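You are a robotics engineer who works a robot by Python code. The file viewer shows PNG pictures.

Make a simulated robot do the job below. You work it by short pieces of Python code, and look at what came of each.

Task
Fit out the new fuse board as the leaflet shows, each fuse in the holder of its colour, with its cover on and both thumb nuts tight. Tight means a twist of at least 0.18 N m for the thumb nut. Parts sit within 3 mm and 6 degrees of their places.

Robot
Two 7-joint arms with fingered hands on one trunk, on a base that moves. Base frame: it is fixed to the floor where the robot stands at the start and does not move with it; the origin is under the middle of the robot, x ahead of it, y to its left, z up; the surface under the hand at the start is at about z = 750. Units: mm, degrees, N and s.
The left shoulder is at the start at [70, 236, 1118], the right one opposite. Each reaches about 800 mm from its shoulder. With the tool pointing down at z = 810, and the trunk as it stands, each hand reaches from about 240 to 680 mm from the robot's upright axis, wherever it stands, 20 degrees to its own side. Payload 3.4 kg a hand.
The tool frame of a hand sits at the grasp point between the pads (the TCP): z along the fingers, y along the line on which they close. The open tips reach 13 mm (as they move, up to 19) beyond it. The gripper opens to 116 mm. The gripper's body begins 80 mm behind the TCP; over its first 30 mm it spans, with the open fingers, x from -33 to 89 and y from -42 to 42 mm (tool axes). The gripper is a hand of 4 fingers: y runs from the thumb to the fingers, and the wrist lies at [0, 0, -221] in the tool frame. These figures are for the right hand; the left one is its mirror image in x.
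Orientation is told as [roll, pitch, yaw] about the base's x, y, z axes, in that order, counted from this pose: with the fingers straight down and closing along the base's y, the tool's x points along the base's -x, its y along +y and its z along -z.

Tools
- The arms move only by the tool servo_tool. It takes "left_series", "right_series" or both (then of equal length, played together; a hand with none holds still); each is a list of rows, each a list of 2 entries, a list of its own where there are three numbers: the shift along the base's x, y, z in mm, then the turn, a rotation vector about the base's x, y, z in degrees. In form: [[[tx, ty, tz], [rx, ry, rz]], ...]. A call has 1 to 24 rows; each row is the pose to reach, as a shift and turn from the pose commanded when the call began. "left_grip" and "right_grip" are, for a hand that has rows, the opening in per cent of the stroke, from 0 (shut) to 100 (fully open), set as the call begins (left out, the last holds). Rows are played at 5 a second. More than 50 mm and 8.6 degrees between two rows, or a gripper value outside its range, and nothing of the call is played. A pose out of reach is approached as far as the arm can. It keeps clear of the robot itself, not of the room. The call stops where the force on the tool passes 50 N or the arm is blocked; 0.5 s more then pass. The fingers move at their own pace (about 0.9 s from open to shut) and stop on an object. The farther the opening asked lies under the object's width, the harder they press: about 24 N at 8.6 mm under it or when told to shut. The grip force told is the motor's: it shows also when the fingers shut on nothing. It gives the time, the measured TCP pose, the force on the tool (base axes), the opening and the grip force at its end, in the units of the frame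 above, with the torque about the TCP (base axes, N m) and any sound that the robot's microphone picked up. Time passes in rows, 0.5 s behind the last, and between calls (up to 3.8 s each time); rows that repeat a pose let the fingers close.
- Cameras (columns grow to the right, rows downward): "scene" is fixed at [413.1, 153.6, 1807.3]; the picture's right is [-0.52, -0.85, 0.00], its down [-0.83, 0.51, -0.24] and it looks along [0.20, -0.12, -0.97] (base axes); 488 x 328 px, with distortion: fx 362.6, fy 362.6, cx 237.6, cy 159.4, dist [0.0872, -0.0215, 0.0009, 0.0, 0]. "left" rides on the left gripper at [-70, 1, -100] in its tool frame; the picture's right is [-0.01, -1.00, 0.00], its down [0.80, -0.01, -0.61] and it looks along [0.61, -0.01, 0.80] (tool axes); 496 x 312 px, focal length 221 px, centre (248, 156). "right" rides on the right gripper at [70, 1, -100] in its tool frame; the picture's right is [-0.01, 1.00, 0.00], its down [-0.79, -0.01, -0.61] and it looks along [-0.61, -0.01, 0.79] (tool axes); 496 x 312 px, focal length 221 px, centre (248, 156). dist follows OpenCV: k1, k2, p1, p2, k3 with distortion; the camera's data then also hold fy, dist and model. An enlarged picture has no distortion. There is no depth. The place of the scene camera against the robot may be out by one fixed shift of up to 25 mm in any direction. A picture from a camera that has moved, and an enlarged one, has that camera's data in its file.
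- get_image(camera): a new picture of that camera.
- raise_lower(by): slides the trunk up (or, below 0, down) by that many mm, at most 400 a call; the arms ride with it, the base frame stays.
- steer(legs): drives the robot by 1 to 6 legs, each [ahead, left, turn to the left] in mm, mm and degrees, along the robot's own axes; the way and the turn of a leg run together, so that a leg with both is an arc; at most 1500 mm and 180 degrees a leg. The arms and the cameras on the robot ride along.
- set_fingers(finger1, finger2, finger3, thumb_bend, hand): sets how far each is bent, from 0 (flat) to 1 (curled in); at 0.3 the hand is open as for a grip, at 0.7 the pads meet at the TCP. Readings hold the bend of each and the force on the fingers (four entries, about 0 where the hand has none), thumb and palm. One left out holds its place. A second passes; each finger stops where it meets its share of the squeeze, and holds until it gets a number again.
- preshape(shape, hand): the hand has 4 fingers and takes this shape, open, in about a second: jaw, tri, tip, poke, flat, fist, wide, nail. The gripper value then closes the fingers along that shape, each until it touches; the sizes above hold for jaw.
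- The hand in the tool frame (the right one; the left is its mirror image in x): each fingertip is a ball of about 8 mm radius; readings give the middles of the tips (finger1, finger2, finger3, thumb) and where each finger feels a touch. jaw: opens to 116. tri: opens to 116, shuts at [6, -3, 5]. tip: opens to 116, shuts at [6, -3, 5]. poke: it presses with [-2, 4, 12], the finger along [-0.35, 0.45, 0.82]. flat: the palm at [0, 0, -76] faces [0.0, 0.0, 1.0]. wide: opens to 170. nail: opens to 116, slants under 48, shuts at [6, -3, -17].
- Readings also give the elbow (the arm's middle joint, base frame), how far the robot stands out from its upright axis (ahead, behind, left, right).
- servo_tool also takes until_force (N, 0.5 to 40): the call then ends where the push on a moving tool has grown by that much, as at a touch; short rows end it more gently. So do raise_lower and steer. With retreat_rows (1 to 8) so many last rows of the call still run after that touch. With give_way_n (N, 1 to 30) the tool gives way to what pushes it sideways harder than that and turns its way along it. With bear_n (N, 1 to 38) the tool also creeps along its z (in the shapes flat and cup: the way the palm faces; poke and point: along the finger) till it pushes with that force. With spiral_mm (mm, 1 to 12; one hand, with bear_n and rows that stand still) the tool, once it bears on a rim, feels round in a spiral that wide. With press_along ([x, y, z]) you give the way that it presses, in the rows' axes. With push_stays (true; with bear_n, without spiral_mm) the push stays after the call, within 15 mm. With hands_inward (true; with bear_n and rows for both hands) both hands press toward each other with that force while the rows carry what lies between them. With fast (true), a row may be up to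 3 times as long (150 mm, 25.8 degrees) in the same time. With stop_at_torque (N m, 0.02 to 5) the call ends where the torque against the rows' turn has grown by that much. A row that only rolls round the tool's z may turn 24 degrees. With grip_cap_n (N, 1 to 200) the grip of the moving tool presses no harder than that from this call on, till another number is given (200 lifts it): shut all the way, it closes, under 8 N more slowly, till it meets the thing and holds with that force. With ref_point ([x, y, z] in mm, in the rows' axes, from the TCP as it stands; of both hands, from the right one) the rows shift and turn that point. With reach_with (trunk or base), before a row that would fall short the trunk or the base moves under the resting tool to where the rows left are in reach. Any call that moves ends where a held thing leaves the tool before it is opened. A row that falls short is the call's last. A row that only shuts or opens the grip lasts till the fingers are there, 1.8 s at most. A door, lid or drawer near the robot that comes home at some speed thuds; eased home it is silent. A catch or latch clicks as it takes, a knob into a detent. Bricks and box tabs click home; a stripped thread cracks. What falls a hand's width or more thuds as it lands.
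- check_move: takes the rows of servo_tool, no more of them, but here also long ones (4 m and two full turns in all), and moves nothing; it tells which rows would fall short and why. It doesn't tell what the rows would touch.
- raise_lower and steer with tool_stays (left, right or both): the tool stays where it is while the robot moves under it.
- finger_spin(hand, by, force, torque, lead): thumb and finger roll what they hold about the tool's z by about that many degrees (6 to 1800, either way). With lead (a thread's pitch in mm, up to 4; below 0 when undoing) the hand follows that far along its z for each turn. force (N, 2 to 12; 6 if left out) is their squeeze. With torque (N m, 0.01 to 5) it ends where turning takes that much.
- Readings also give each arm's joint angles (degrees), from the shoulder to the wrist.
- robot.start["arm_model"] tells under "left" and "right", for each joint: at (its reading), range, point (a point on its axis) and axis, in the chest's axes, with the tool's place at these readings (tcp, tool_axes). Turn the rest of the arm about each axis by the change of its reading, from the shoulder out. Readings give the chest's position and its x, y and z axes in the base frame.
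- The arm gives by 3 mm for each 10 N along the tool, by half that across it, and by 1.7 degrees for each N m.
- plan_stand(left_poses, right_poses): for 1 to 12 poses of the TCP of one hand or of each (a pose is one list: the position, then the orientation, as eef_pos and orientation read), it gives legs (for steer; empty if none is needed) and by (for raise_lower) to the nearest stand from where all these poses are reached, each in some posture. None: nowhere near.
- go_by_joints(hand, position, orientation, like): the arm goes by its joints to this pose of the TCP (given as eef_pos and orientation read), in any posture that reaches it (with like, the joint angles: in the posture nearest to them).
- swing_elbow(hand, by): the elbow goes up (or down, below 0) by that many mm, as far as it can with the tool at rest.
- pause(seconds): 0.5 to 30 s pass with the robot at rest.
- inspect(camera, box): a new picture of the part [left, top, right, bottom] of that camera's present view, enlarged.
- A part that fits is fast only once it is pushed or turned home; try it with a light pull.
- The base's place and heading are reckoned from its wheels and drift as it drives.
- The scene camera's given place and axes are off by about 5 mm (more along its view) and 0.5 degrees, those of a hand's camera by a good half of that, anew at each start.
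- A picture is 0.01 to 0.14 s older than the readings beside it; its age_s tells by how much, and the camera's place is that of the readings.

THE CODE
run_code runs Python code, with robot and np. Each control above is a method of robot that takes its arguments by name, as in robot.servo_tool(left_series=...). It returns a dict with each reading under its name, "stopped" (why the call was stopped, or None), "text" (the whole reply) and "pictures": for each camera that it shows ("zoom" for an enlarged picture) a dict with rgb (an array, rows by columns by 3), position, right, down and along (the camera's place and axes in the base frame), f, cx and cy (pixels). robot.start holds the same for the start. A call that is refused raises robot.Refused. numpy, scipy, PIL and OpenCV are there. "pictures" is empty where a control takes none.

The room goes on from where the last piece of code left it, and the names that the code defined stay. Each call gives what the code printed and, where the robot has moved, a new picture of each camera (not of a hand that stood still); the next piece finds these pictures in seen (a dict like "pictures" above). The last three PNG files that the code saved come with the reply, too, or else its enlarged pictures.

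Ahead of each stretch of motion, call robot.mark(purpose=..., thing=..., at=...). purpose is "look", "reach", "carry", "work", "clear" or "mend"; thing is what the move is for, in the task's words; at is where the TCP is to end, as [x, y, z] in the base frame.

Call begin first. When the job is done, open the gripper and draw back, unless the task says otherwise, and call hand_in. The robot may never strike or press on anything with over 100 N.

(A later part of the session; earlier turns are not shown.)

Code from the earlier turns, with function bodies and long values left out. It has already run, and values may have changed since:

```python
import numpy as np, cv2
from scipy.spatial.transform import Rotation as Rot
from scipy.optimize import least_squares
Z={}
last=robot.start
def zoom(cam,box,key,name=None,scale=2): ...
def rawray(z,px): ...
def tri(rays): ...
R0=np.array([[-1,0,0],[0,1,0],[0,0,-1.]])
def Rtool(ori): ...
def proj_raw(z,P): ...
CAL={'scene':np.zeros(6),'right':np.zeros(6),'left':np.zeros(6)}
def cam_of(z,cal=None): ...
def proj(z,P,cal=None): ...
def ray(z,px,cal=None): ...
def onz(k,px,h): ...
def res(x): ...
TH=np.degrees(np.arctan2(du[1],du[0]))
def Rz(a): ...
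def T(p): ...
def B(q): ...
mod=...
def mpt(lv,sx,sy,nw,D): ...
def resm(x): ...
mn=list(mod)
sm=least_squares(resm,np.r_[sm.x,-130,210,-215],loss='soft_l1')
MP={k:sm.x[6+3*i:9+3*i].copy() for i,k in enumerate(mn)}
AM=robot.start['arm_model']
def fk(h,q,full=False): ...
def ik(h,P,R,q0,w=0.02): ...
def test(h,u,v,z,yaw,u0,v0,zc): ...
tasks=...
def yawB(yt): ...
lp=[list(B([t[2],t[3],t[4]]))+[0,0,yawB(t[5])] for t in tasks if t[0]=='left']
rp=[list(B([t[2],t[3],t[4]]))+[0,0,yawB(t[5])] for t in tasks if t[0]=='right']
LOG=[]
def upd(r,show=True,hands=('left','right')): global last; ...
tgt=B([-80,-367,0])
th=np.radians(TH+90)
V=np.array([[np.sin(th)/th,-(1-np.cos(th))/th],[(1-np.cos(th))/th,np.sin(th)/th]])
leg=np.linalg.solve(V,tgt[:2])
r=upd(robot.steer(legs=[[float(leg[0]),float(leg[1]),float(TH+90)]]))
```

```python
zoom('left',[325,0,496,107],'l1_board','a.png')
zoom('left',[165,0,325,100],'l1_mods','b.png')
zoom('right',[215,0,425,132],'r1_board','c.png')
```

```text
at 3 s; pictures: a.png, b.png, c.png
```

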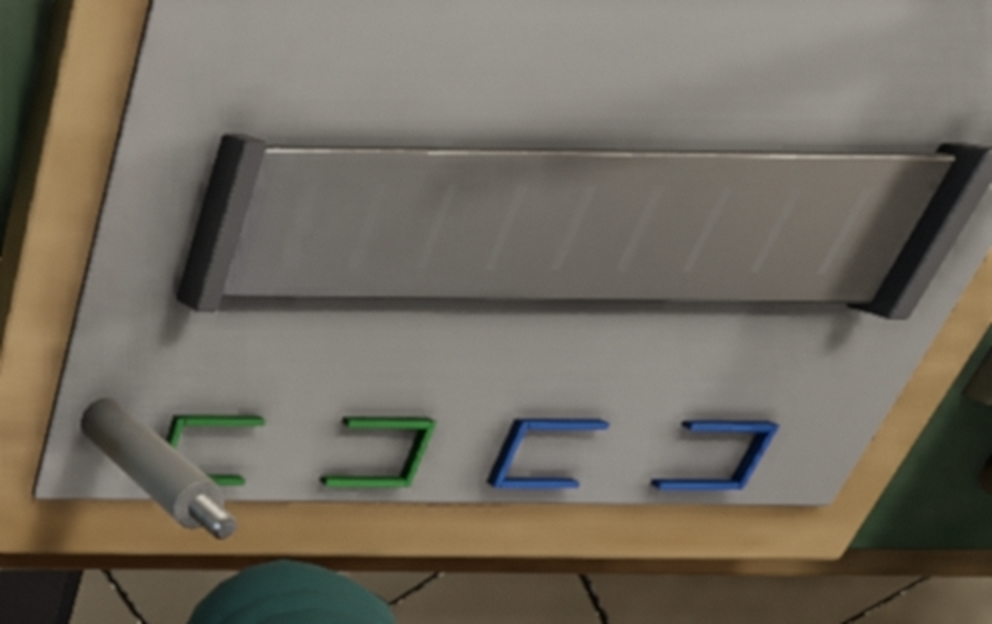

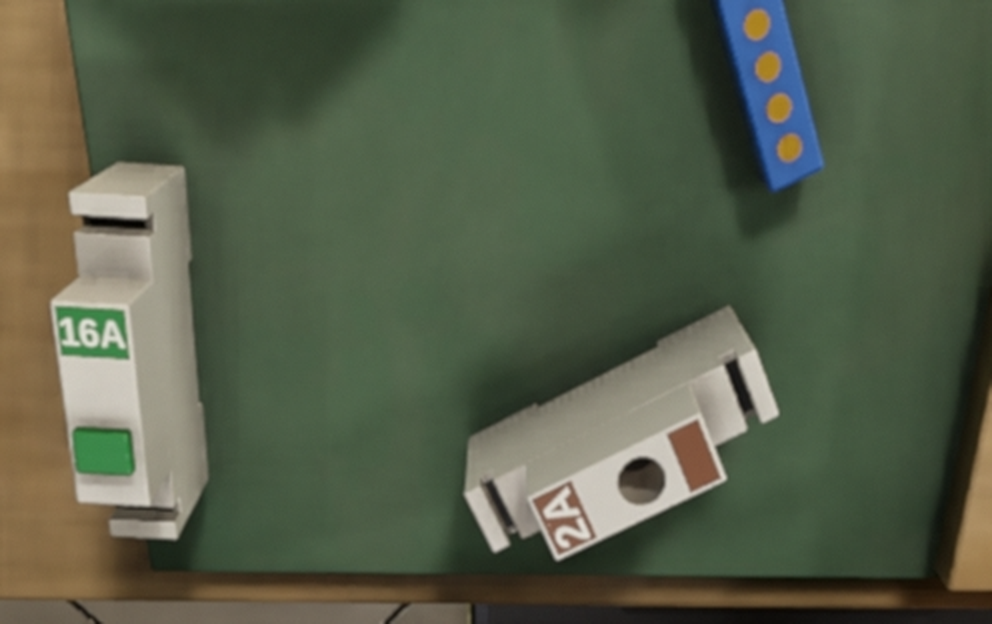

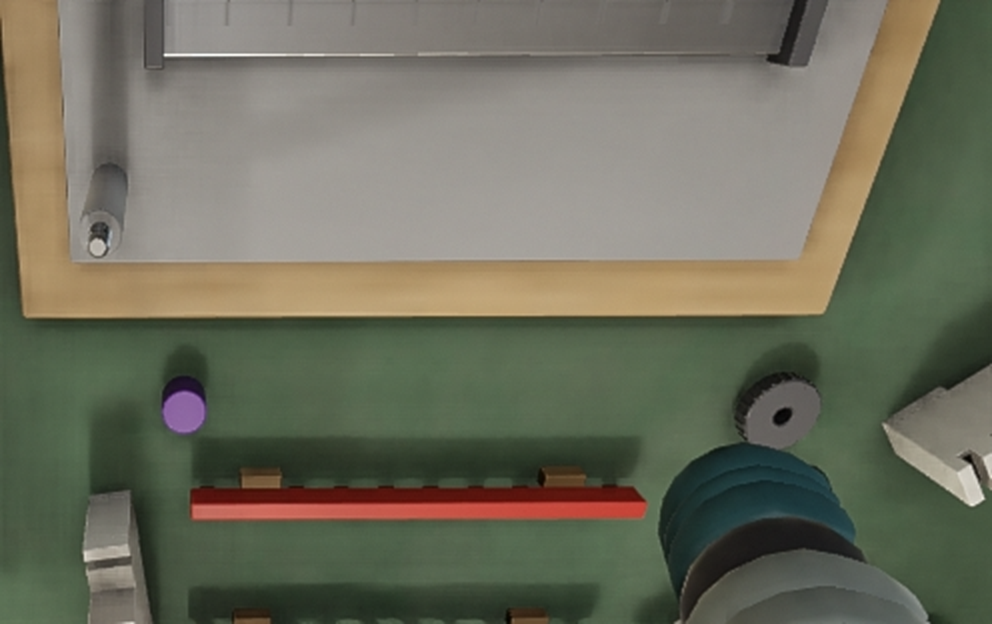

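```python
zoom('scene',[318,122,400,187],'s8','a.png')
zoom('right',[180,190,340,290],'r1_leaf','b.png')
zoom('right',[225,70,365,158],'r1_bars','c.png')
```

```text
at 3 s; pictures: a.png, b.png, c.png
```

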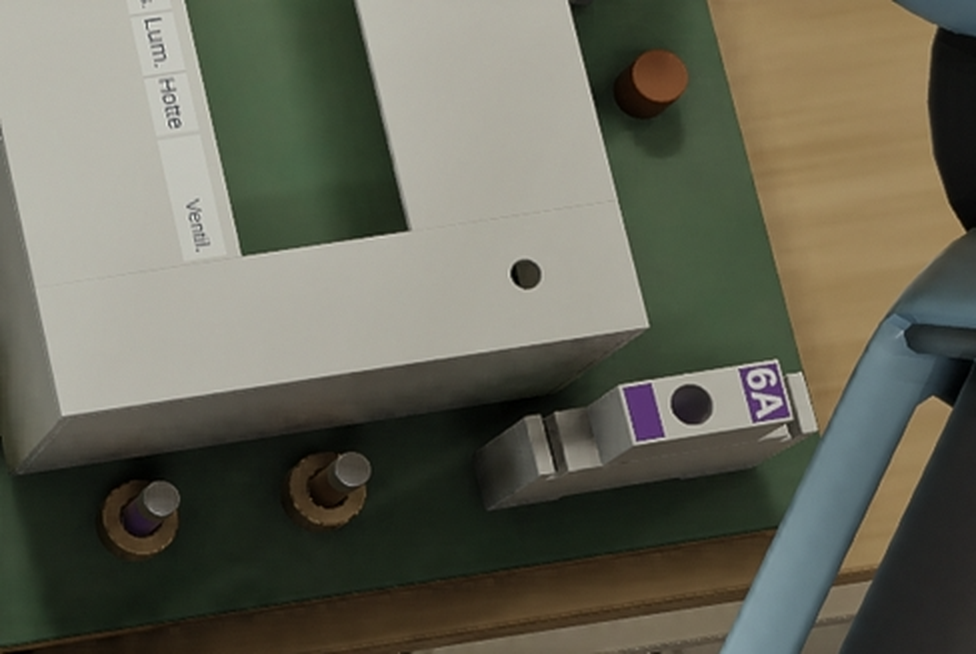

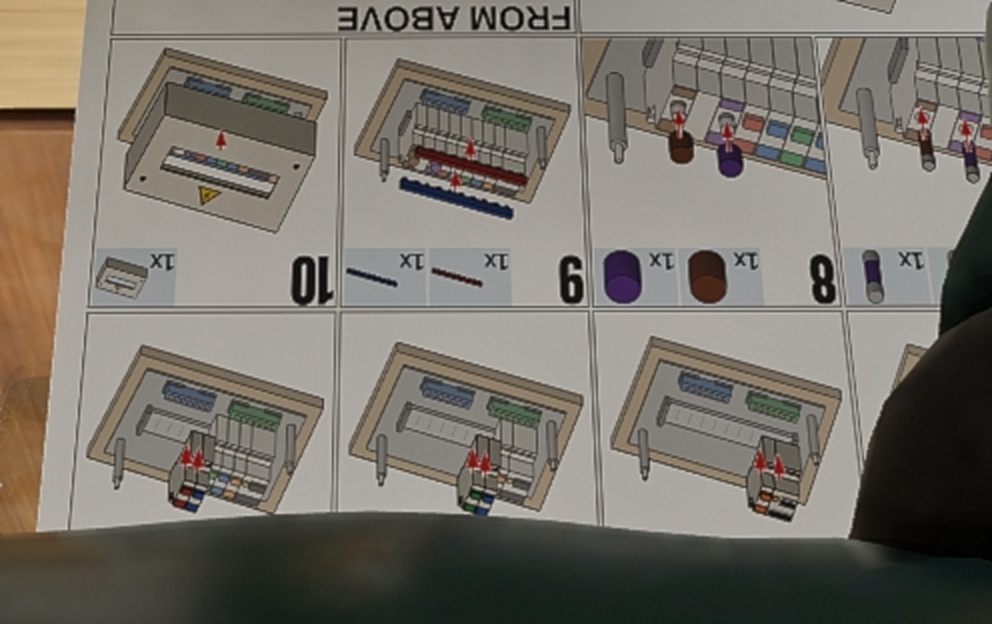

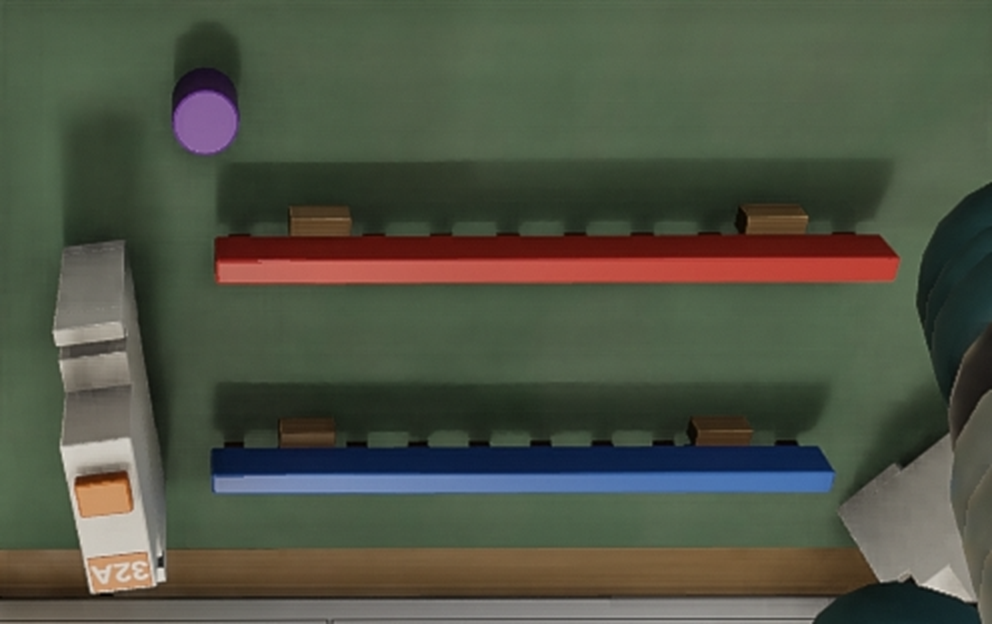

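```python
for h in('right','left'):
    c=seen[h];R=Rtool(last[h+'_orientation'])
    print(h,R.T@(c['position']-np.array(last[h+'_eef_pos'])),(R.T@c['along']*1000))
PAR={};PRI={};OBS=[]
def par(n,v,sig=None):
    PAR[n]=np.atleast_1d(np.array(v,float))
    if sig is not None: PRI[n]=(PAR[n].copy(),np.ones(len(PAR[n]))*np.array(sig,float))
def rv(a): return cv2.Rodrigues(np.radians(np.asarray(a,float)))[0]
def rz(a):
    a=np.radians(a);c,s_=np.cos(a),np.sin(a);return np.array([[c,-s_,0],[s_,c,0],[0,0,1.]])
RT=rz(TH)
def rawcam(z):
    if 'Rc' not in z:
        Rc=np.c_[z['right'],z['down'],z['along']];U,_,Vt=np.linalg.svd(Rc)
        z['Rc']=RT.T@U@Vt; z['oc']=T(z['position'])
    return z['oc'],z['Rc']
PRE=set(k for k in Z if k.startswith('r_'))
def posekey(k):
    z=Z[k];return 'pose_'+z['cam']+'_'+'_'.join('%.1f'%x for x in z['position'])
def cam(k,p=None):
    p=PAR if p is None else p
    z=Z[k];o,R=rawcam(z);c=p['cam_'+z['cam']]
    if z['cam']=='scene': return o+c[:3],R@rv(c[3:])
    o=o+R@c[:3];R=R@rv(c[3:])
    pk=posekey(k)
    if pk in p: o=o+p[pk][:3];R=rv(p[pk][3:])@R
    if k in PRE:
        d=p['drive'];o=rz(d[2])@o+[d[0],d[1],0];R=rz(d[2])@R
    return o,R
def pj(k,P,p=None):
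    z=Z[k];o,R=cam(k,p);d=(np.atleast_2d(P)-o)@R;s_=z['scale']
    return np.c_[(d[:,0]/d[:,2]*z['f']+z['cx'])*s_,(d[:,1]/d[:,2]*z['f']+z['cy'])*s_]
def ry(k,px):
    z=Z[k];o,R=cam(k);s_=z['scale']
    d=R@np.array([(px[0]/s_-z['cx'])/z['f'],(px[1]/s_-z['cy'])/z['f'],1]);return o,d/np.linalg.norm(d)
def on(k,px,h,ax=2):
    o,d=ry(k,px);return o+d*(h-o[ax])/d[ax]
def obs(k,fn,px,sig=1.5,tag=''):
    if Z[k]['cam']!='scene' and posekey(k) not in PAR: par(posekey(k),np.zeros(6),[.4,.4,.4,.08,.08,.08])
    OBS.append((k,fn,np.array(px,float),sig,tag))
def solve(free=None,obsl=None,verbose=True):
    obsl=OBS if obsl is None else obsl
    free=list(PAR) if free is None else free
    idx=np.cumsum([0]+[len(PAR[n]) for n in free]);ks={}
    for o in obsl: ks.setdefault(o[0],[]).append(o)
    def unpack(x):
        p=dict(PAR)
        for i,n in enumerate(free):p[n]=x[idx[i]:idx[i+1]]
        return p
    def f(x):
        p=unpack(x);r=[]
        for k,l in ks.items():
            e=(pj(k,np.array([o[1](p) for o in l]),p)-np.array([o[2] for o in l]))/np.array([o[3] for o in l])[:,None]
            e=e/np.sqrt(np.sqrt(1+(e/2.5)**2));r.append(e.ravel())
        for n in free:
            if n in PRI:r.append((p[n]-PRI[n][0])/PRI[n][1])
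        return np.concatenate(r)
    s_=least_squares(f,np.concatenate([PAR[n] for n in free]),method='lm',max_nfev=4000,xtol=1e-6,ftol=1e-6)
    PAR.update({n:v.copy() for n,v in unpack(s_.x).items()})
    try: sd=np.sqrt(np.diag(np.linalg.inv(s_.jac.T@s_.jac)))
    except Exception: sd=np.zeros(len(s_.x))
    SD.update({n:sd[idx[i]:idx[i+1]] for i,n in enumerate(free)})
    if verbose:
        es=[(np.linalg.norm(pj(o[0],o[1](PAR))[0]-o[2]),o[0],o[4],o[2]) for o in obsl]
        print('rms px',np.sqrt(np.mean([e[0]**2 for e in es])).round(2),'worst',[(round(e[0],1),)+e[1:] for e in sorted(es,key=lambda e:-e[0])[:5]])
SD={}
def show(*ns):
    for n in ns: print(n,PAR[n],'+-',SD.get(n))
par('cam_scene',np.zeros(6),[20,20,20,1,1,1.5]);PAR['cam_scene']=np.r_[CAL['scene'][:3]@RT,CAL['scene'][3:]]
par('cam_left',np.zeros(6),[2,2,2,.3,.3,.3]);par('cam_right',np.zeros(6),[2,2,2,.3,.3,.3]);par('drive',[0,0,0],[10,10,1])
par('board',[0,0.7,0]);par('plate',[123.5,76.5,777.3]);par('wood',[142,96,769.3]);par('post',[109.5,53,864.6]);par('rail',[91.8,17.5,785]);par('pitch',[18.3]);par('crad',[50.7,-60.6,37.2,9.2,780])
def bd(p,x,y,z): return rz(p['board'][2])@np.array([x,y,0])+[p['board'][0],p['board'][1],z]
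def sym(n,sx,sy): return lambda p:bd(p,sx*p[n][0],sy*p[n][1],p[n][2])
def tick(i): return lambda p:bd(p,i*p['pitch'][0],0,p['rail'][2])
def crad(side,sx,sy): return lambda p:bd(p,side*p['crad'][0]+sx*p['crad'][2],p['crad'][1]+sy*p['crad'][3],p['crad'][4])
for k,l in {'s_board':[(sym('plate',-1,-1),(157,585)),(sym('plate',1,-1),(840,481)),(sym('plate',-1,1),(100,175)),(sym('wood',-1,-1),(113,646)),(sym('wood',1,1),(799,25)),(sym('wood',-1,1),(46,135)),(sym('post',-1,-1),(169,465)),(sym('post',1,1),(768,65)),
 (sym('rail',-1,-1),(220,404)),(sym('rail',1,-1),(726,330)),(sym('rail',1,1),(709,237)),(sym('rail',-1,1),(206,311))]+[(tick(i-4),q) for i,q in enumerate([(265,349),(315,342),(365,335),(416,327),(466,319),(516,312),(566,304),(617,296),(667,289)])]+
 [(crad(-1,-1,1),(246,498)),(crad(-1,-1,-1),(253,548)),(crad(-1,1,1),(452,468)),(crad(-1,1,-1),(459,518)),(crad(1,-1,1),(527,456)),(crad(1,-1,-1),(535,506)),(crad(1,1,1),(733,425)),(crad(1,1,-1),(741,476))],
 'r_board':[(sym('plate',1,-1),(411,116)),(sym('plate',1,1),(229,430)),(sym('wood',1,1),(175,445)),(sym('wood',-1,-1),(983,319)),(crad(1,1,-1),(484,174)),(crad(1,-1,-1),(647,247))],
 'r_b2':[(sym('post',1,1),(361,153))],
 'l1_board':[(sym('plate',-1,-1),(35,497)),(sym('plate',1,-1),(833,505)),(sym('post',-1,-1),(223,526)),(sym('rail',-1,1),(265,150)),(sym('rail',1,1),(952,157)),(sym('rail',-1,-1),(222,296)),(sym('rail',1,-1),(872,302))]+[(tick(i-2),q) for i,q in enumerate([(437,226),(505,228),(573,228),(641,229),(708,229),(777,230),(845,232)])]+
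 [(crad(-1,-1,1),(178,421)),(crad(-1,1,1),(432,423)),(crad(-1,1,-1),(410,483)),(crad(1,-1,1),(520,424)),(crad(1,-1,-1),(497,484)),(crad(1,1,1),(774,427)),(crad(1,1,-1),(742,485))],
 'r1_board':[(sym('plate',1,1),(73,261)),(sym('plate',-1,1),(801,259)),(sym('wood',1,1),(24,318)),(sym('wood',-1,1),(827,314)),(sym('post',1,1),(98,246)),(sym('rail',1,1),(164,56)),(sym('rail',-1,1),(779,54))]}.items():
    for fn,px in l: obs(k,fn,px,tag='board')
par('md',sm.x[:5]);par('mat',[753.5])
def mp(n,lv,sx,sy): 
    nw=2 if n=='rcd' else 1
    return lambda p:rz(p[n][2])@mpt(lv,sx,sy,nw,p['md'])+[p[n][0],p[n][1],p['mat'][0]]
def mobs(n,k,l):
    for lv,sx,sy,px in l: obs(k,mp(n,lv,sx,sy),px,tag=n)
for n in mn: par(n,MP[n]);mobs(n,mod[n][0],mod[n][2])
mobs('g16','l1_mods',[('n',-1,1,(52,302)),('n',1,1,(131,303)),('n',1,-1,(149,506)),('n',-1,-1,(77,501)),('s',-1,1,(69,194)),('s',1,1,(151,196)),('s',-1,-1,(110,534)),('s',1,-1,(177,538)),('b',1,1,(186,166)),('b',-1,1,(115,163))])
mobs('h2','l1_mods',[('n',1,1,(527,497)),('n',-1,1,(556,561)),('n',1,-1,(700,413)),('n',-1,-1,(727,480)),('s',1,1,(464,494)),('s',-1,1,(494,553)),('s',1,-1,(756,348)),('s',-1,-1,(779,415)),('b',1,1,(470,436)),('b',1,-1,(729,306))])
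mobs('h6','s8',[('n',-1,1,(779,359)),('n',1,1,(792,419)),('n',-1,-1,(618,385)),('n',1,-1,(633,446)),('s',-1,1,(804,373)),('s',1,1,(818,432)),('s',-1,-1,(524,418)),('s',1,-1,(538,476)),('b',1,-1,(486,510))])
mobs('o32','r1_bars',[('n',1,1,(90,595)),('n',-1,1,(156,587)),('n',1,-1,(63,445)),('n',-1,-1,(131,438)),('s',1,-1,(53,331)),('s',-1,-1,(125,323)),('b',1,-1,(63,247)),('b',-1,-1,(125,240))])
par('tb',[9.1,772]);par('gtb',[-235.6,242.8,-22.9]);par('btb',[-216,42.5,-65.9])
def dot(n,i): return lambda p:rz(p[n][2])@np.array([i*p['tb'][0],0,0])+[p[n][0],p[n][1],p['tb'][1]]
for i,px in [(-3,(503,225)),(0,(603,249)),(3,(703,273))]:obs('s1',dot('gtb',i),px,1,'gtb')
for i,px in [(-3,(268,286)),(0,(336,395)),(3,(403,504))]:obs('s5',dot('btb',i),px,1,'btb')
for i,px in enumerate([(757,24),(768,66),(779,108),(790,148)]):obs('l1_mods',dot('btb',i),px,1,'btb')
def pt(n,l):
    if n not in PAR: par(n,tri([ry(k,px) for k,px in l])[0])
    for k,px in l: obs(k,(lambda p:p[n]),px,tag=n)
pt('capP',[('s6',(358,545)),('r_b2',(264,142)),('r1_bars',(206,122))])
pt('capB',[('s8',(661,76)),('r_6A',(128,470))])
pt('fuseP',[('s8',(162,498)),('r_fuses',(694,477))]);pt('fuseB',[('s8',(352,469)),('r_fuses',(290,299))])
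pt('nut2',[('s_bars',(171,518)),('r1_board',(783,416))])
par('cov',[249.5,82,-90,830.8]);par('covd',[129,83]);par('covw',[92,24]);par('covh',[109.5,53])
def cv_(n,sx,sy): return lambda p:rz(p['cov'][2])@np.array([sx*p[n][0],sy*p[n][1],0])+[p['cov'][0],p['cov'][1],p['cov'][3]]
for k,fn,px in [('s6',cv_('covd',-1,-1),(632,150)),('r_bars',cv_('covd',-1,-1),(138,423)),('s8',cv_('covd',1,-1),(62,416)),('r_cover',cv_('covd',1,-1),(791,241)),('s8',cv_('covd',1,1),(649,326)),('r_6A',cv_('covd',1,1),(272,317)),('s_cover',cv_('covd',-1,1),(533,53)),
 ('s6',cv_('covh',-1,-1),(756,201)),('r_bars',cv_('covh',-1,-1),(69,366)),('s8',cv_('covh',1,1),(525,274)),('r_6A',cv_('covh',1,1),(370,439)),
 ('s6',cv_('covw',-1,-1),(874,246)),('r_cover',cv_('covw',-1,-1),(501,563)),('r_cover',cv_('covw',-1,1),(410,538)),('s8',cv_('covw',1,-1),(242,256)),('s8',cv_('covw',1,1),(411,231)),('r_cover',cv_('covw',1,1),(507,224)),('r_cover',cv_('covw',1,-1),(620,267))]: obs(k,fn,px,tag='cov')
import time;t0=time.time();solve();print(time.time()-t0);show(*PAR)
```

```text
right [ 69.23   1.02 -98.44] [-608.52   -5.1   793.52]
left [ -70.13    0.51 -100.34] [606.2   -6.58 795.21]
rms px 1.76 worst [(np.float64(10.0), 'l1_board', 'board', array([222., 296.])), (np.float64(9.6), 'l1_board', 'board', array([265., 150.])), (np.float64(5.9), 'l1_mods', 'g16', array([151., 196.])), (np.float64(5.4), 'r_6A', 'h6', array([436., 210.])), (np.float64(4.3), 's7', 'b20b', array([555., 267.]))]
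13.066928386688232
cam_scene [-17.73  -1.39  17.85   0.03  -0.48   0.42] +- [2.36 3.02 4.83 0.1  0.1  0.2 ]
cam_left [-0.5  -1.27  1.16  0.21  0.    0.12] +- [1.87 1.58 1.54 0.15 0.15 0.18]
cam_right [-0.67  0.74 -1.34 -0.25  0.06 -0.14] +- [1.86 1.58 1.52 0.11 0.16 0.17]
drive [-1.85 -0.32  0.07] +- [1.86 2.06 0.14]
board [-3.8   3.79  0.11] +- [1.66 1.59 0.2 ]
plate [123.22  76.57 780.34] +- [0.88 0.57 3.21]
wood [141.23  95.35 776.66] +- [1.03 0.73 3.29]
post [109.65  52.68 868.42] +- [0.78 0.46 2.66]
rail [ 91.2   17.36 788.28] +- [0.67 0.19 3.13]
pitch [18.26] +- [0.14]
crad [ 50.7  -60.93  37.3    8.78 784.41] +- [0.38 0.45 0.29 0.14 3.16]
pose_right_359.6_-171.4_1158.7 [-0.   -0.    0.28  0.03  0.02  0.  ] +- [0.4  0.4  0.36 0.07 0.07 0.08]
pose_left_778.7_233.7_1171.2 [-0.02  0.01 -0.07  0.01 -0.01 -0.01] +- [0.4  0.4  0.4  0.08 0.08 0.08]
pose_right_569.1_-75.2_1158.8 [ 0.03 -0.01 -0.22 -0.01 -0.01  0.01] +- [0.4  0.4  0.36 0.07 0.07 0.08]
md [17.3  45.15 80.55 48.61 74.87] +- [0.15 0.34 0.58 0.47 0.62]
mat [757.93] +- [3.27]
g16 [-372.48  -27.83   -2.65] +- [2.45 1.89 0.25]
h6 [339.95 -68.38 -89.3 ] +- [3.47 2.27 0.26]
r10 [-328.15  186.46 -238.83] +- [2.28 2.08 0.31]
b20a [-232.21  125.82 -229.94] +- [1.81 1.77 0.29]
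rcd [-334.01  102.27 -139.24] +- [2.25 1.86 0.3 ]
h2 [-248.16  -45.23 -243.19] +- [1.85 1.74 0.25]
o32 [104.17 214.79   7.43] +- [2.16 2.17 0.27]
blank [371.37 112.69 -18.69] +- [3.65 2.35 0.3 ]
b20b [-148.56  236.47 -218.17] +- [1.71 2.15 0.26]
tb [  9.13 776.3 ] +- [0.07 3.19]
gtb [-238.34  246.24  -23.09] +- [1.96 2.27 0.45]
btb [-219.07   45.64  -66.04] +- [1.73 1.64 0.33]
capP [ 79.83 135.77 771.95] +- [2.02 1.9  3.37]
capB [376.78  42.65 770.25] +- [3.81 2.48 4.08]
fuseP [196.13 -65.56 795.1 ] +- [2.6  1.99 3.21]
fuseB [251.75 -65.37 794.31] +- [2.92 2.1  3.31]
nut2 [-147.68  138.54  769.82] +- [1.7  1.89 3.67]
cov [245.64  83.98 -89.87 834.87] +- [2.85 2.   0.21 2.84]
covd [129.39  82.82] +- [0.94 0.62]
covw [92.04 23.97] +- [0.69 0.26]
covh [109.54  52.55] +- [0.81 0.45]
at 3 s; pictures: none, as the robot has not moved
```

```python
from scipy.interpolate import CubicSpline, PchipInterpolator
def pose(h,r=None):
    r=last if r is None else r
    return T(r[h+'_eef_pos']),RT.T@Rtool(r[h+'_orientation'])
def RY(yaw,tilt=(0,0)):
    # tool rotation in table frame; tilt = rotation vector about (u,v), applied after the yaw
    return rv([tilt[0],tilt[1],0])@rz(yaw+90)@R0
def yaw_tilt(R,near=None):
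    z=-R[:,2];ax=np.cross([0,0,1],z);n=np.linalg.norm(ax)
    t=np.degrees(ax/n*np.arctan2(n,z[2])) if n>1e-9 else np.zeros(3)
    M=rv(-t)@R@R0.T;y=np.degrees(np.arctan2(M[1,0],M[0,0]))-90
    if near is not None:y=(y-near+180)%360-180+near
    return y,t[:2]
YAW={'left':0.,'right':0.}
def state(h):
    p,R=pose(h);y,t=yaw_tilt(R,YAW[h]);YAW[h]=y;return np.r_[p,y,t]
def path(h,wps,n=None,step=42,astep=8.0,endstep=None):
    s0=state(h);W=[s0]
    for w in wps:
        w=list(w)+[None]*(6-len(w))
        W.append(np.array([(W[-1][i] if i<4 else 0.) if w[i] is None else w[i] for i in range(6)],float))
    W=np.array(W);d=np.diff(W,axis=0)
    c=np.maximum(np.maximum(np.linalg.norm(d[:,:3],axis=1)/step,np.linalg.norm(d[:,3:],axis=1)/astep),0.05)
    tt=np.r_[0,np.cumsum(c)]
    sp=PchipInterpolator(tt,W) if len(W)>2 else (lambda x:W[0]+np.outer(x/tt[-1],W[1]-W[0]))
    x=np.linspace(0,tt[-1],600);Q=sp(x);dq=np.diff(Q,axis=0)
    ds=np.maximum(np.linalg.norm(dq[:,:3],axis=1)/step,np.linalg.norm(dq[:,3:],axis=1)/astep)+1e-9
    S=np.r_[0,np.cumsum(ds)];L=S[-1]
    if n is None:n=max(2,int(np.ceil(L+1.2)))
    wts=np.ones(n)
    if n>=3:wts[0]=.55;wts[-1]=.35
    if n>=7:wts[-2]=.75
    si=np.cumsum(wts)/wts.sum()*L
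    return s0,sp(np.interp(si,S,x))
def torows(h,s0,Q):
    R_0=RY(s0[3],s0[4:]);rows=[]
    for q in Q:
        dR=RY(q[3],q[4:])@R_0.T
        rows.append([[float(x) for x in RT@(q[:3]-s0[:3])],[float(x) for x in RT@np.degrees(Rot.from_matrix(dR).as_rotvec())]])
    return rows
def pct(mm): return float(np.clip(mm/116*100,0,100))
def go(left=None,right=None,lg=None,rg=None,check=False,n=None,step=42,astep=8.0,hold=0,quiet=False,**kw):
    hs={h:w for h,w in(('left',left),('right',right)) if w is not None}
    if n is None:n=max(len(path(h,w,None,step,astep)[1]) for h,w in hs.items())
    PQ={h:path(h,w,n,step,astep) for h,w in hs.items()}
    PQ={h:(s0,np.r_[Q,np.repeat(Q[-1:],hold,0)]) for h,(s0,Q) in PQ.items()};n+=hold
    if check:
        for a in range(0,n,24):
            r=robot.check_move(**{h+'_series':torows(h,s0,Q[a:a+24]) for h,(s0,Q) in PQ.items()});print(n,'rows;',r['text'])
        return
    m=int(np.ceil(n/24));cuts=np.linspace(0,n,m+1).round().astype(int)
    for a,b in zip(cuts[:-1],cuts[1:]):
        args={h+'_series':torows(h,s0 if a==0 else Q[a-1],Q[a:b]) for h,(s0,Q) in PQ.items()}
        if a==0:
            if lg is not None:args['left_grip']=pct(lg)
            if rg is not None:args['right_grip']=pct(rg)
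        r=robot.servo_tool(**args,**kw)
        upd(r,show=(b==n and not quiet) or bool(r['stopped']),hands=list(hs))
        for h,(s0,Q) in PQ.items():YAW[h]=Q[b-1][3] if not r['stopped'] else (Q[b-1][3]+(s0 if a==0 else Q[a-1])[3])/2
        if r['stopped']:break
    return r
def rel(h,rows,g=None,quiet=False,**kw):
    # rows in table axes: (du,dv,dz[,dyaw]) from the commanded pose
    ser=[[[float(x) for x in RT@np.array(w[:3],float)],[float(x) for x in RT@np.array([w[4] if len(w)>4 else 0,w[5] if len(w)>5 else 0,w[3] if len(w)>3 else 0],float)]] for w in rows]
    a={h+'_series':ser}
    if g is not None:a[h+'_grip']=pct(g)
    return upd(robot.servo_tool(**a,**kw),show=not quiet,hands=[h])
def mark(purpose,thing,at): robot.mark(purpose=purpose,thing=thing,at=[round(float(x),1) for x in B(at[:3])])
g=PAR['gtb']
LW=[(g[0],g[1]-15,930,g[2]+90),(g[0],g[1],835,g[2]+90)];RW=[(255,70,1000,90)]
go(left=LW,right=RW,check=True)
go(left=LW+[(g[0],g[1],770)],check=True)
```

```text
13 rows; every row is in reach
left fingertips at the last pose, as now bent (base frame): [[898.0, 187.0, 831.0], [870.0, 161.0, 831.0], [961.0, 65.0, 831.0], [988.0, 91.0, 831.0]]
right fingertips at the last pose, as now bent (base frame): [[504.0, -249.0, 995.0], [519.0, -215.0, 995.0], [640.0, -266.0, 995.0], [625.0, -301.0, 995.0]]
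15 rows; every row is in reach
left fingertips at the last pose, as now bent (base frame): [[898.0, 187.0, 766.0], [870.0, 161.0, 766.0], [961.0, 65.0, 766.0], [988.0, 91.0, 766.0]]
at 3 s; pictures: scene
```

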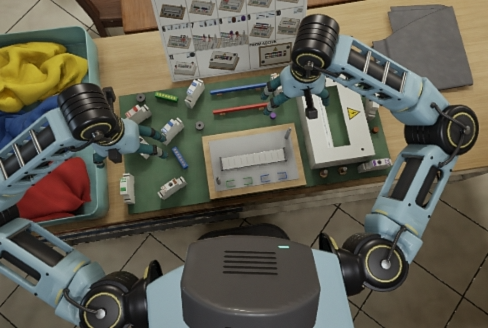

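```python
mark('reach','green terminal block',(g[0],g[1],772))
r=go(left=LW,right=RW,lg=34)
print(r['left_fingertips'],r['left_joint angles'],r['right_joint angles'],r['chest position'])
```

```text
t 6.7 stopped: None
  > left joints allow a turn about the tool's z of: [180.0, -160.0]
  > right joints allow a turn about the tool's z of: [130.0, -200.0]
  left T [-239.32  244.91  834.3 ] rpy [0.0, -0.1] yawT 66.6 F [-0.6, -0.1, 0.3] Tq [0.0, 0.02, 0.03] open 34.1 g 0.1 ff [0.0, 0.0, 0.1, 0.1, 0.0, 0.0]
  right T [ 256.45   69.23 1001.7 ] rpy [0.0, -0.1] yawT 90.2 F [-0.4, -1.0, 0.6] Tq [0.03, -0.01, 0.02] open 116.0 g 0.1 ff [0.0, 0.0, 0.1, 0.0, 0.0, 0.0]
[[-19.1, 24.3, 5.2], [19.3, 25.5, 4.6], [19.3, -25.8, 5.4], [-18.6, -25.7, 4.4]] [86.8, 17.2, -97.6, 48.8, -86.8, 81.4, 7.8] [96.2, 71.7, -78.5, 107.1, -82.9, 106.0, 36.7] [306.2, 220.5, 1119.4]
at 7 s; pictures: scene, right, left
```

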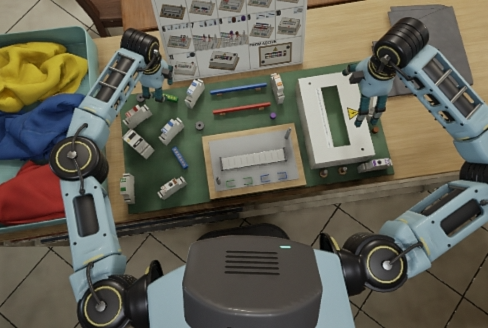

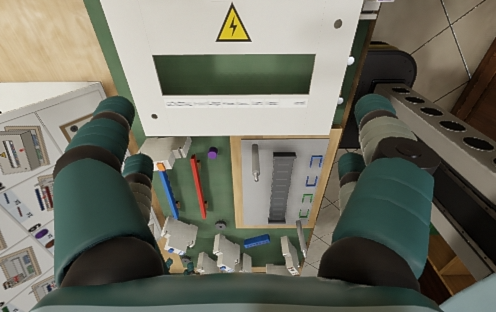

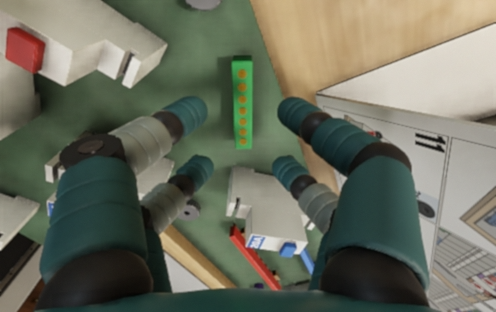

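```python
zoom('left',[160,45,330,160],'l2_tb','a.png')
zoom('left',[170,160,330,262],'l2_far','b.png')
zoom('right',[195,130,345,240],'r2_board','c.png')
```

```text
at 7 s; pictures: a.png, b.png, c.png
```

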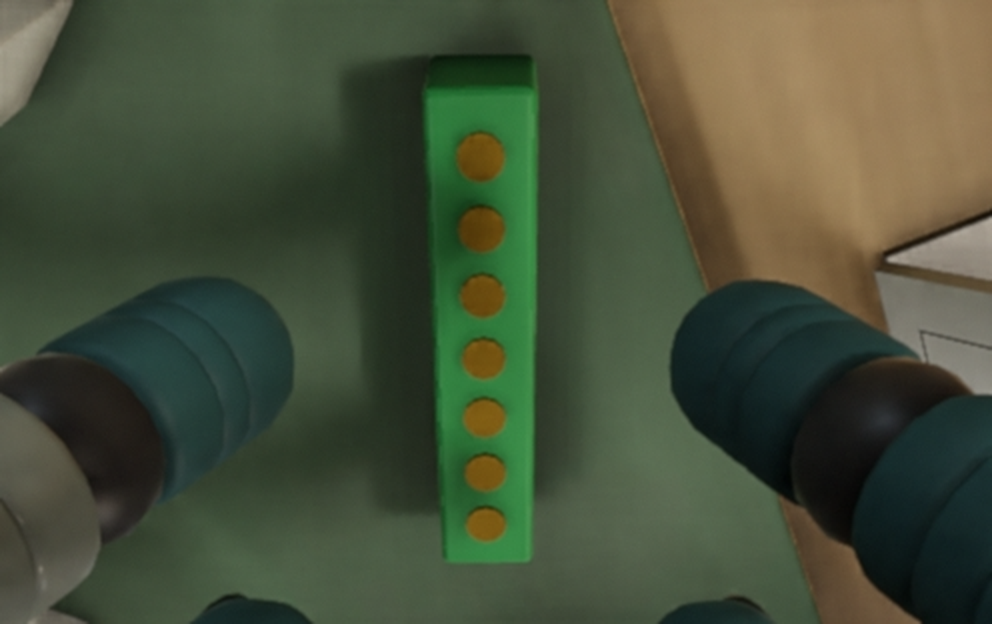

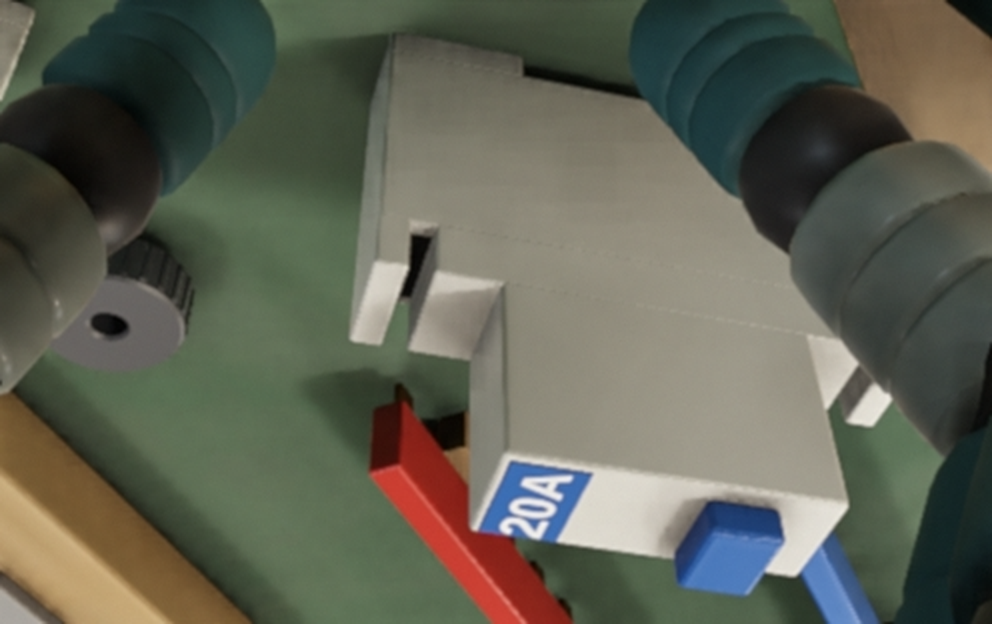

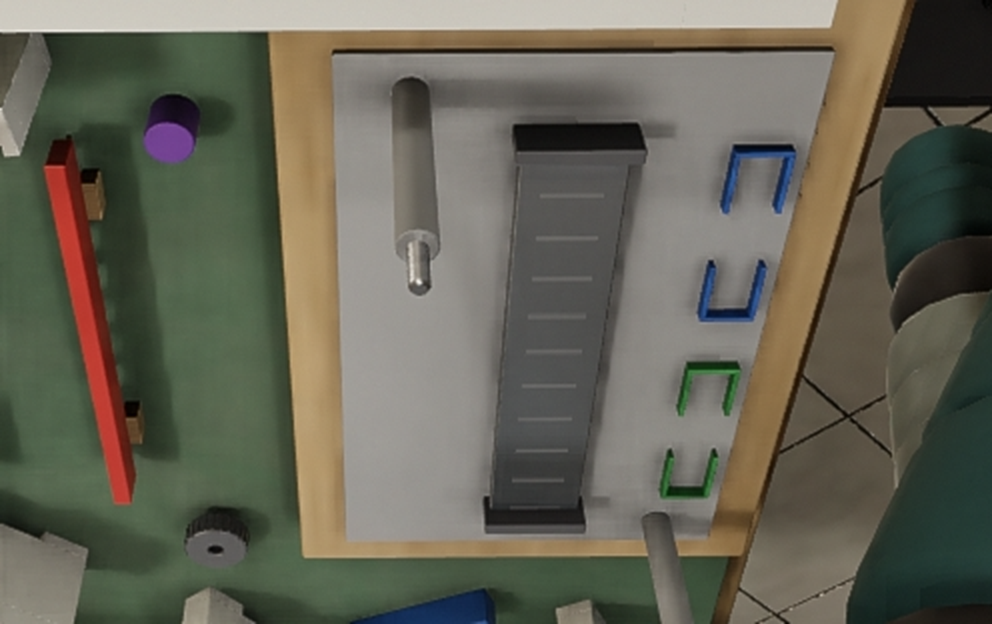

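```python
import inspect as _i
def solve(free=None,obsl=None,verbose=True):
    obsl=OBS if obsl is None else obsl
    free=list(PAR) if free is None else free
    idx=np.cumsum([0]+[len(PAR[n]) for n in free]);ks={}
    for o in obsl: ks.setdefault(o[0],[]).append(o)
    KS={k:(l,np.array([o[2] for o in l]),np.array([np.ones(2)*o[3] for o in l])) for k,l in ks.items()}
    class Tr(dict):
        def __getitem__(s_,n): s_.used.add(n);return dict.__getitem__(s_,n)
    def rk(k,p):
        l,px,sg=KS[k];e=(pj(k,np.array([o[1](p) for o in l]),p)-px)/sg
        return (e/np.sqrt(np.sqrt(1+(e/2.5)**2))).ravel()
    dep={}
    for k in KS:
        t=Tr(PAR);t.used=set();rk(k,t);dep[k]=t.used
    ro=np.cumsum([0]+[2*len(KS[k][0]) for k in KS]);keys=list(KS)
    pw=np.concatenate([1/PRI[n][1] if n in PRI else np.full(len(PAR[n]),1e-4) for n in free]);p0=np.concatenate([PRI[n][0] if n in PRI else PAR[n] for n in free])
    def unpack(x):
        p=dict(PAR)
        for i,n in enumerate(free):p[n]=x[idx[i]:idx[i+1]]
        return p
    def f(x):
        p=unpack(x);return np.concatenate([rk(k,p) for k in keys]+[(x-p0)*pw])
    def jac(x):
        p=unpack(x);J=np.zeros((ro[-1],len(x)));b={k:rk(k,p) for k in keys}
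        for i,n in enumerate(free):
            for j in range(idx[i+1]-idx[i]):
                q=dict(p);v=p[n].copy();v[j]+=1e-4;q[n]=v
                for a,k in enumerate(keys):
                    if n in dep[k]:J[ro[a]:ro[a+1],idx[i]+j]=(rk(k,q)-b[k])/1e-4
        return np.r_[J,np.diag(pw)]
    s_=least_squares(f,np.concatenate([PAR[n] for n in free]),jac,method='lm',max_nfev=40,xtol=1e-7,ftol=1e-6)
    PAR.update({n:v.copy() for n,v in unpack(s_.x).items()})
    sd=np.sqrt(np.abs(np.diag(np.linalg.inv(s_.jac.T@s_.jac))))
    SD.update({n:sd[idx[i]:idx[i+1]] for i,n in enumerate(free)})
    if verbose:
        es=[(float(np.linalg.norm((pj(o[0],o[1](PAR))[0]-o[2])/o[3])),o[0],o[4],o[2].tolist()) for o in obsl]
        print('rms/sig',np.sqrt(np.mean([e[0]**2 for e in es])).round(2),'worst',[(round(e[0],1),)+e[1:] for e in sorted(es,key=lambda e:-e[0])[:5]])
NOM={h:None for h in('left','right')}
NOMP={'left':np.array([-70.3,0.9,-99.9]),'right':np.array([69.6,0.9,-99.2])}
_rel={'left':[],'right':[]}
for k,z in Z.items():
    if z['cam']!='scene':
        R=Rtool(z['ori']);_rel[z['cam']].append((tuple(z['position']),R.T@(z['position']-z['tcp']),R.T@np.c_[z['right'],z['down'],z['along']]))
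for h in _rel:
    u={a:(b,c) for a,b,c in _rel[h]};print(h,np.array([b for b,c in u.values()]))
    NOM[h]=Rot.from_matrix([c for b,c in u.values()]).mean().as_matrix();print(NOM[h].T*1000)
NOMP={'left':np.array([-70,0.8,-100.]),'right':np.array([70,0.8,-100.])}
def toolpose(k,p=None):
    # tool pose that goes with picture k (camera readings, with that picture's fitted pose noise)
    p=PAR if p is None else p;z=Z[k];h=z['cam'];o,R=cam(k,p);c=p['cam_'+h]
    R=R@rv(c[3:]).T;o=o-R@c[:3];Rt=R@NOM[h].T;return o-Rt@NOMP[h],Rt
def tp(k,q): 
    def fn(p):
        o,R=toolpose(k,p);return o+R@np.array(q,float)
    return fn
for i,px in enumerate([(481,157),(482,229),(483,296),(484,358),(484,417),(485,472),(486,524)]):obs('l2_tb',dot('gtb',i-3),px,1.5,'gtb')
mobs('b20b','l2_far',[('n',1,1,(506,453)),('n',1,-1,(847,505)),('n',-1,1,(471,530)),('n',-1,-1,(797,577)),('s',1,1,(374,261)),('s',-1,1,(350,341)),('s',1,-1,(892,397)),('s',-1,-1,(872,427)),('b',1,1,(392,33))])
pt('nut2',[('l2_far',(110,325)),('r2_board',(215,549))]);pt('capP',[('r2_board',(170,142))])
for fn,px in [(sym('plate',1,1),(333,54)),(sym('plate',1,-1),(833,52)),(sym('plate',-1,1),(347,541)),(sym('plate',-1,-1),(710,540)),(sym('post',1,1),(419,288)),(sym('wood',-1,1),(304,557))]+[(tick(4-i),q) for i,q in enumerate([(573,195),(567,238),(562,279),(557,316),(554,351),(549,386),(545,419),(542,450),(538,480)])]+[(crad(1,1,1),(737,155)),(crad(1,1,-1),(793,155)),(crad(1,-1,1),(702,320)),(crad(1,-1,-1),(752,320)),(crad(-1,1,1),(689,372)),(crad(-1,1,-1),(738,371)),(crad(-1,-1,1),(664,497)),(crad(-1,-1,-1),(709,497))]: obs('r2_board',fn,px,tag='board')
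OBS[:]=[o for o in OBS if not(o[0]=='l1_board' and o[2][0] in(222,265))]
obs('l2_tb',tp('l2_tb',(-19,0,5)),(482,360),np.array([2,20]),'tips');obs('l2_far',tp('l2_far',(19,0,5)),(452.5,35),np.array([2,20]),'tips')
t0=time.time();solve();print(time.time()-t0);show(*PAR)
for k,q in(('l2_tb',(-19,25.5,5)),('l2_tb',(-19,-25.5,5)),('l2_far',(19,25.5,5)),('l2_far',(19,-25.5,5))):print(pj(k,tp(k,q)(PAR)))
print(toolpose('l2_tb')[0],state('left'))
```

```text
left [[ -70.92    1.02  -99.42]
 [ -70.13    0.51 -100.34]
 [ -69.05    0.77  -99.28]]
[[  -8.81 -999.96   -1.59]
 [ 795.12   -6.04 -606.42]
 [ 606.39   -6.61  795.14]]
right [[ 69.37   0.65 -99.28]
 [ 69.23   1.02 -98.44]
 [ 69.49   0.95 -98.02]]
[[  -7.41  999.97   -0.52]
 [-794.33   -6.2  -607.46]
 [-607.44   -4.09  794.35]]
rms/sig 2.23 worst [(32.7, 'l2_far', 'b20b', [892.0, 397.0]), (4.0, 'l1_mods', 'g16', [151.0, 196.0]), (3.6, 'r_6A', 'h6', [436.0, 210.0]), (2.9, 's7', 'b20b', [555.0, 267.0]), (2.7, 'l1_board', 'board', [952.0, 157.0])]
4.091191053390503
cam_scene [-17.04   0.74  10.13   0.05  -0.47   0.35] +- [1.59 1.67 1.72 0.08 0.08 0.08]
cam_left [ 2.81 -0.2   1.58  0.16  0.08  0.06] +- [0.25 0.89 1.13 0.12 0.1  0.09]
cam_right [ 0.92  1.08 -2.11 -0.22  0.02 -0.22] +- [0.77 1.01 1.13 0.08 0.1  0.1 ]
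drive [-3.97  2.22  0.08] +- [0.86 0.93 0.12]
board [-3.81  3.41  0.18] +- [0.48 0.49 0.09]
plate [121.78  75.62 785.23] +- [0.23 0.19 1.42]
wood [139.58  94.26 781.33] +- [0.33 0.27 1.49]
post [108.27  52.05 872.1 ] +- [0.26 0.23 1.39]
rail [ 90.52  17.14 792.75] +- [0.23 0.16 1.39]
pitch [18.08] +- [0.05]
crad [ 50.01 -60.18  36.74   8.73 789.77] +- [0.14 0.15 0.13 0.1  1.4 ]
pose_right_359.6_-171.4_1158.7 [-0.01  0.    0.17  0.02  0.03  0.  ] +- [0.4  0.4  0.34 0.07 0.07 0.08]
pose_left_778.7_233.7_1171.2 [-0.01 -0.05 -0.18 -0.    0.04 -0.02] +- [0.37 0.38 0.36 0.07 0.07 0.07]
pose_right_569.1_-75.2_1158.8 [ 0.02  0.02 -0.26 -0.01  0.    0.02] +- [0.39 0.39 0.35 0.07 0.07 0.07]
md [17.07 44.58 79.62 47.99 73.86] +- [0.07 0.12 0.14 0.27 0.29]
mat [763.29] +- [1.39]
g16 [-367.95  -28.36   -2.58] +- [0.57 0.59 0.16]
h6 [335.91 -67.56 -89.24] +- [0.84 0.88 0.19]
r10 [-324.42  183.39 -238.76] +- [0.49 0.52 0.25]
b20a [-229.58  123.61 -229.86] +- [0.43 0.46 0.22]
rcd [-330.11  100.2  -139.16] +- [0.5  0.53 0.24]
h2 [-245.13  -45.37 -243.11] +- [0.5  0.52 0.17]
o32 [102.64 211.96   7.5 ] +- [0.52 0.58 0.2 ]
blank [366.78 111.4  -18.63] +- [0.82 0.89 0.24]
b20b [-147.09  233.02 -218.03] +- [0.42 0.44 0.16]
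tb [  9.01 781.22] +- [0.03 1.38]
gtb [-235.76  242.71  -23.06] +- [0.46 0.46 0.23]
btb [-216.51   44.43  -65.97] +- [0.44 0.47 0.28]
capP [ 78.73 133.66 777.31] +- [0.55 0.59 1.53]
capB [372.22  42.21 775.47] +- [1.25 1.33 2.84]
fuseP [193.75 -64.98 800.12] +- [0.71 0.77 1.74]
fuseB [248.7  -64.72 799.33] +- [0.76 0.85 1.91]
nut2 [-145.82  136.08  775.61] +- [0.49 0.52 1.41]
cov [242.5   82.81 -89.81 839.43] +- [0.68 0.75 0.11 1.47]
covd [127.82  81.82] +- [0.29 0.24]
covw [90.92 23.69] +- [0.26 0.2 ]
covh [108.21  51.91] +- [0.3  0.26]
pose_left_979.6_175.1_933.7 [-0.05  0.08  0.08  0.04  0.    0.02] +- [0.39 0.35 0.36 0.07 0.07 0.07]
pose_right_544.5_-322.4_1099.6 [ 0.05 -0.06  0.18  0.03  0.   -0.  ] +- [0.39 0.39 0.37 0.07 0.06 0.07]
[[210.37 360.05]]
[[753.13 363.6 ]]
[[197.74  51.14]]
[[706.3   53.42]]
[-238.54  244.7   833.61] [-239.32  244.91  834.3    66.58    0.04    0.09]
at 7 s; pictures: none, as the robot has not moved
```

```python
OBS[:]=[o for o in OBS if not(o[0]=='l2_far' and o[2][0]==892)]
solve();show('mat','tb','gtb','cam_left','plate','pitch')
g=PAR['gtb'];zg=PAR['mat'][0]+18.5
r=go(left=[(g[0],g[1],810,g[2]+90),(g[0],g[1],zg,g[2]+90)],step=20)
r=rel('left',[(0,0,0)],g=0)
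print(r['left_fingertips'])
zoom('left',[160,80,330,230],'l3_tb','a.png')
```

```text
rms/sig 0.99 worst [(3.9, 'l1_mods', 'g16', [151.0, 196.0]), (3.6, 'r_6A', 'h6', [436.0, 210.0]), (3.0, 's7', 'b20b', [555.0, 267.0]), (2.7, 'l1_board', 'board', [952.0, 157.0]), (2.6, 'l1_board', 'board', [520.0, 424.0])]
mat [763.31] +- [1.39]
tb [  9.   781.28] +- [0.03 1.38]
gtb [-235.75  242.66  -23.06] +- [0.46 0.45 0.23]
cam_left [ 2.8  -0.18  1.67  0.16  0.08  0.07] +- [0.25 0.89 1.13 0.12 0.1  0.09]
plate [121.78  75.62 785.24] +- [0.23 0.19 1.42]
pitch [18.08] +- [0.05]
t 8.1 stopped: None
  > left joints allow a turn about the tool's z of: [170.0, -160.0]
  left T [-234.58  242.49  781.7 ] rpy [0.2, -0.1] yawT 67.1 F [-0.9, 0.1, -0.1] Tq [-0.03, -0.07, 0.03] open 34.1 g 0.1 ff [0.0, 0.0, 0.0, 0.0, 0.0, 0.1]
t 9.7 stopped: None
  > left joints allow a turn about the tool's z of: [170.0, -160.0]
  left T [-235.08  242.38  781.9 ] rpy [0.1, -0.1] yawT 67.1 F [-0.4, -0.1, 0.7] Tq [0.02, 0.0, 0.0] open 10.5 g 24.0 ff [23.4, 22.1, 21.7, 0.1, 23.9, 0.0]
[[-19.0, 10.7, 5.7], [19.5, 10.4, 5.4], [19.2, -12.4, 4.4], [-18.9, -12.0, 3.8]]
at 10 s; pictures: scene, left, a.png
```

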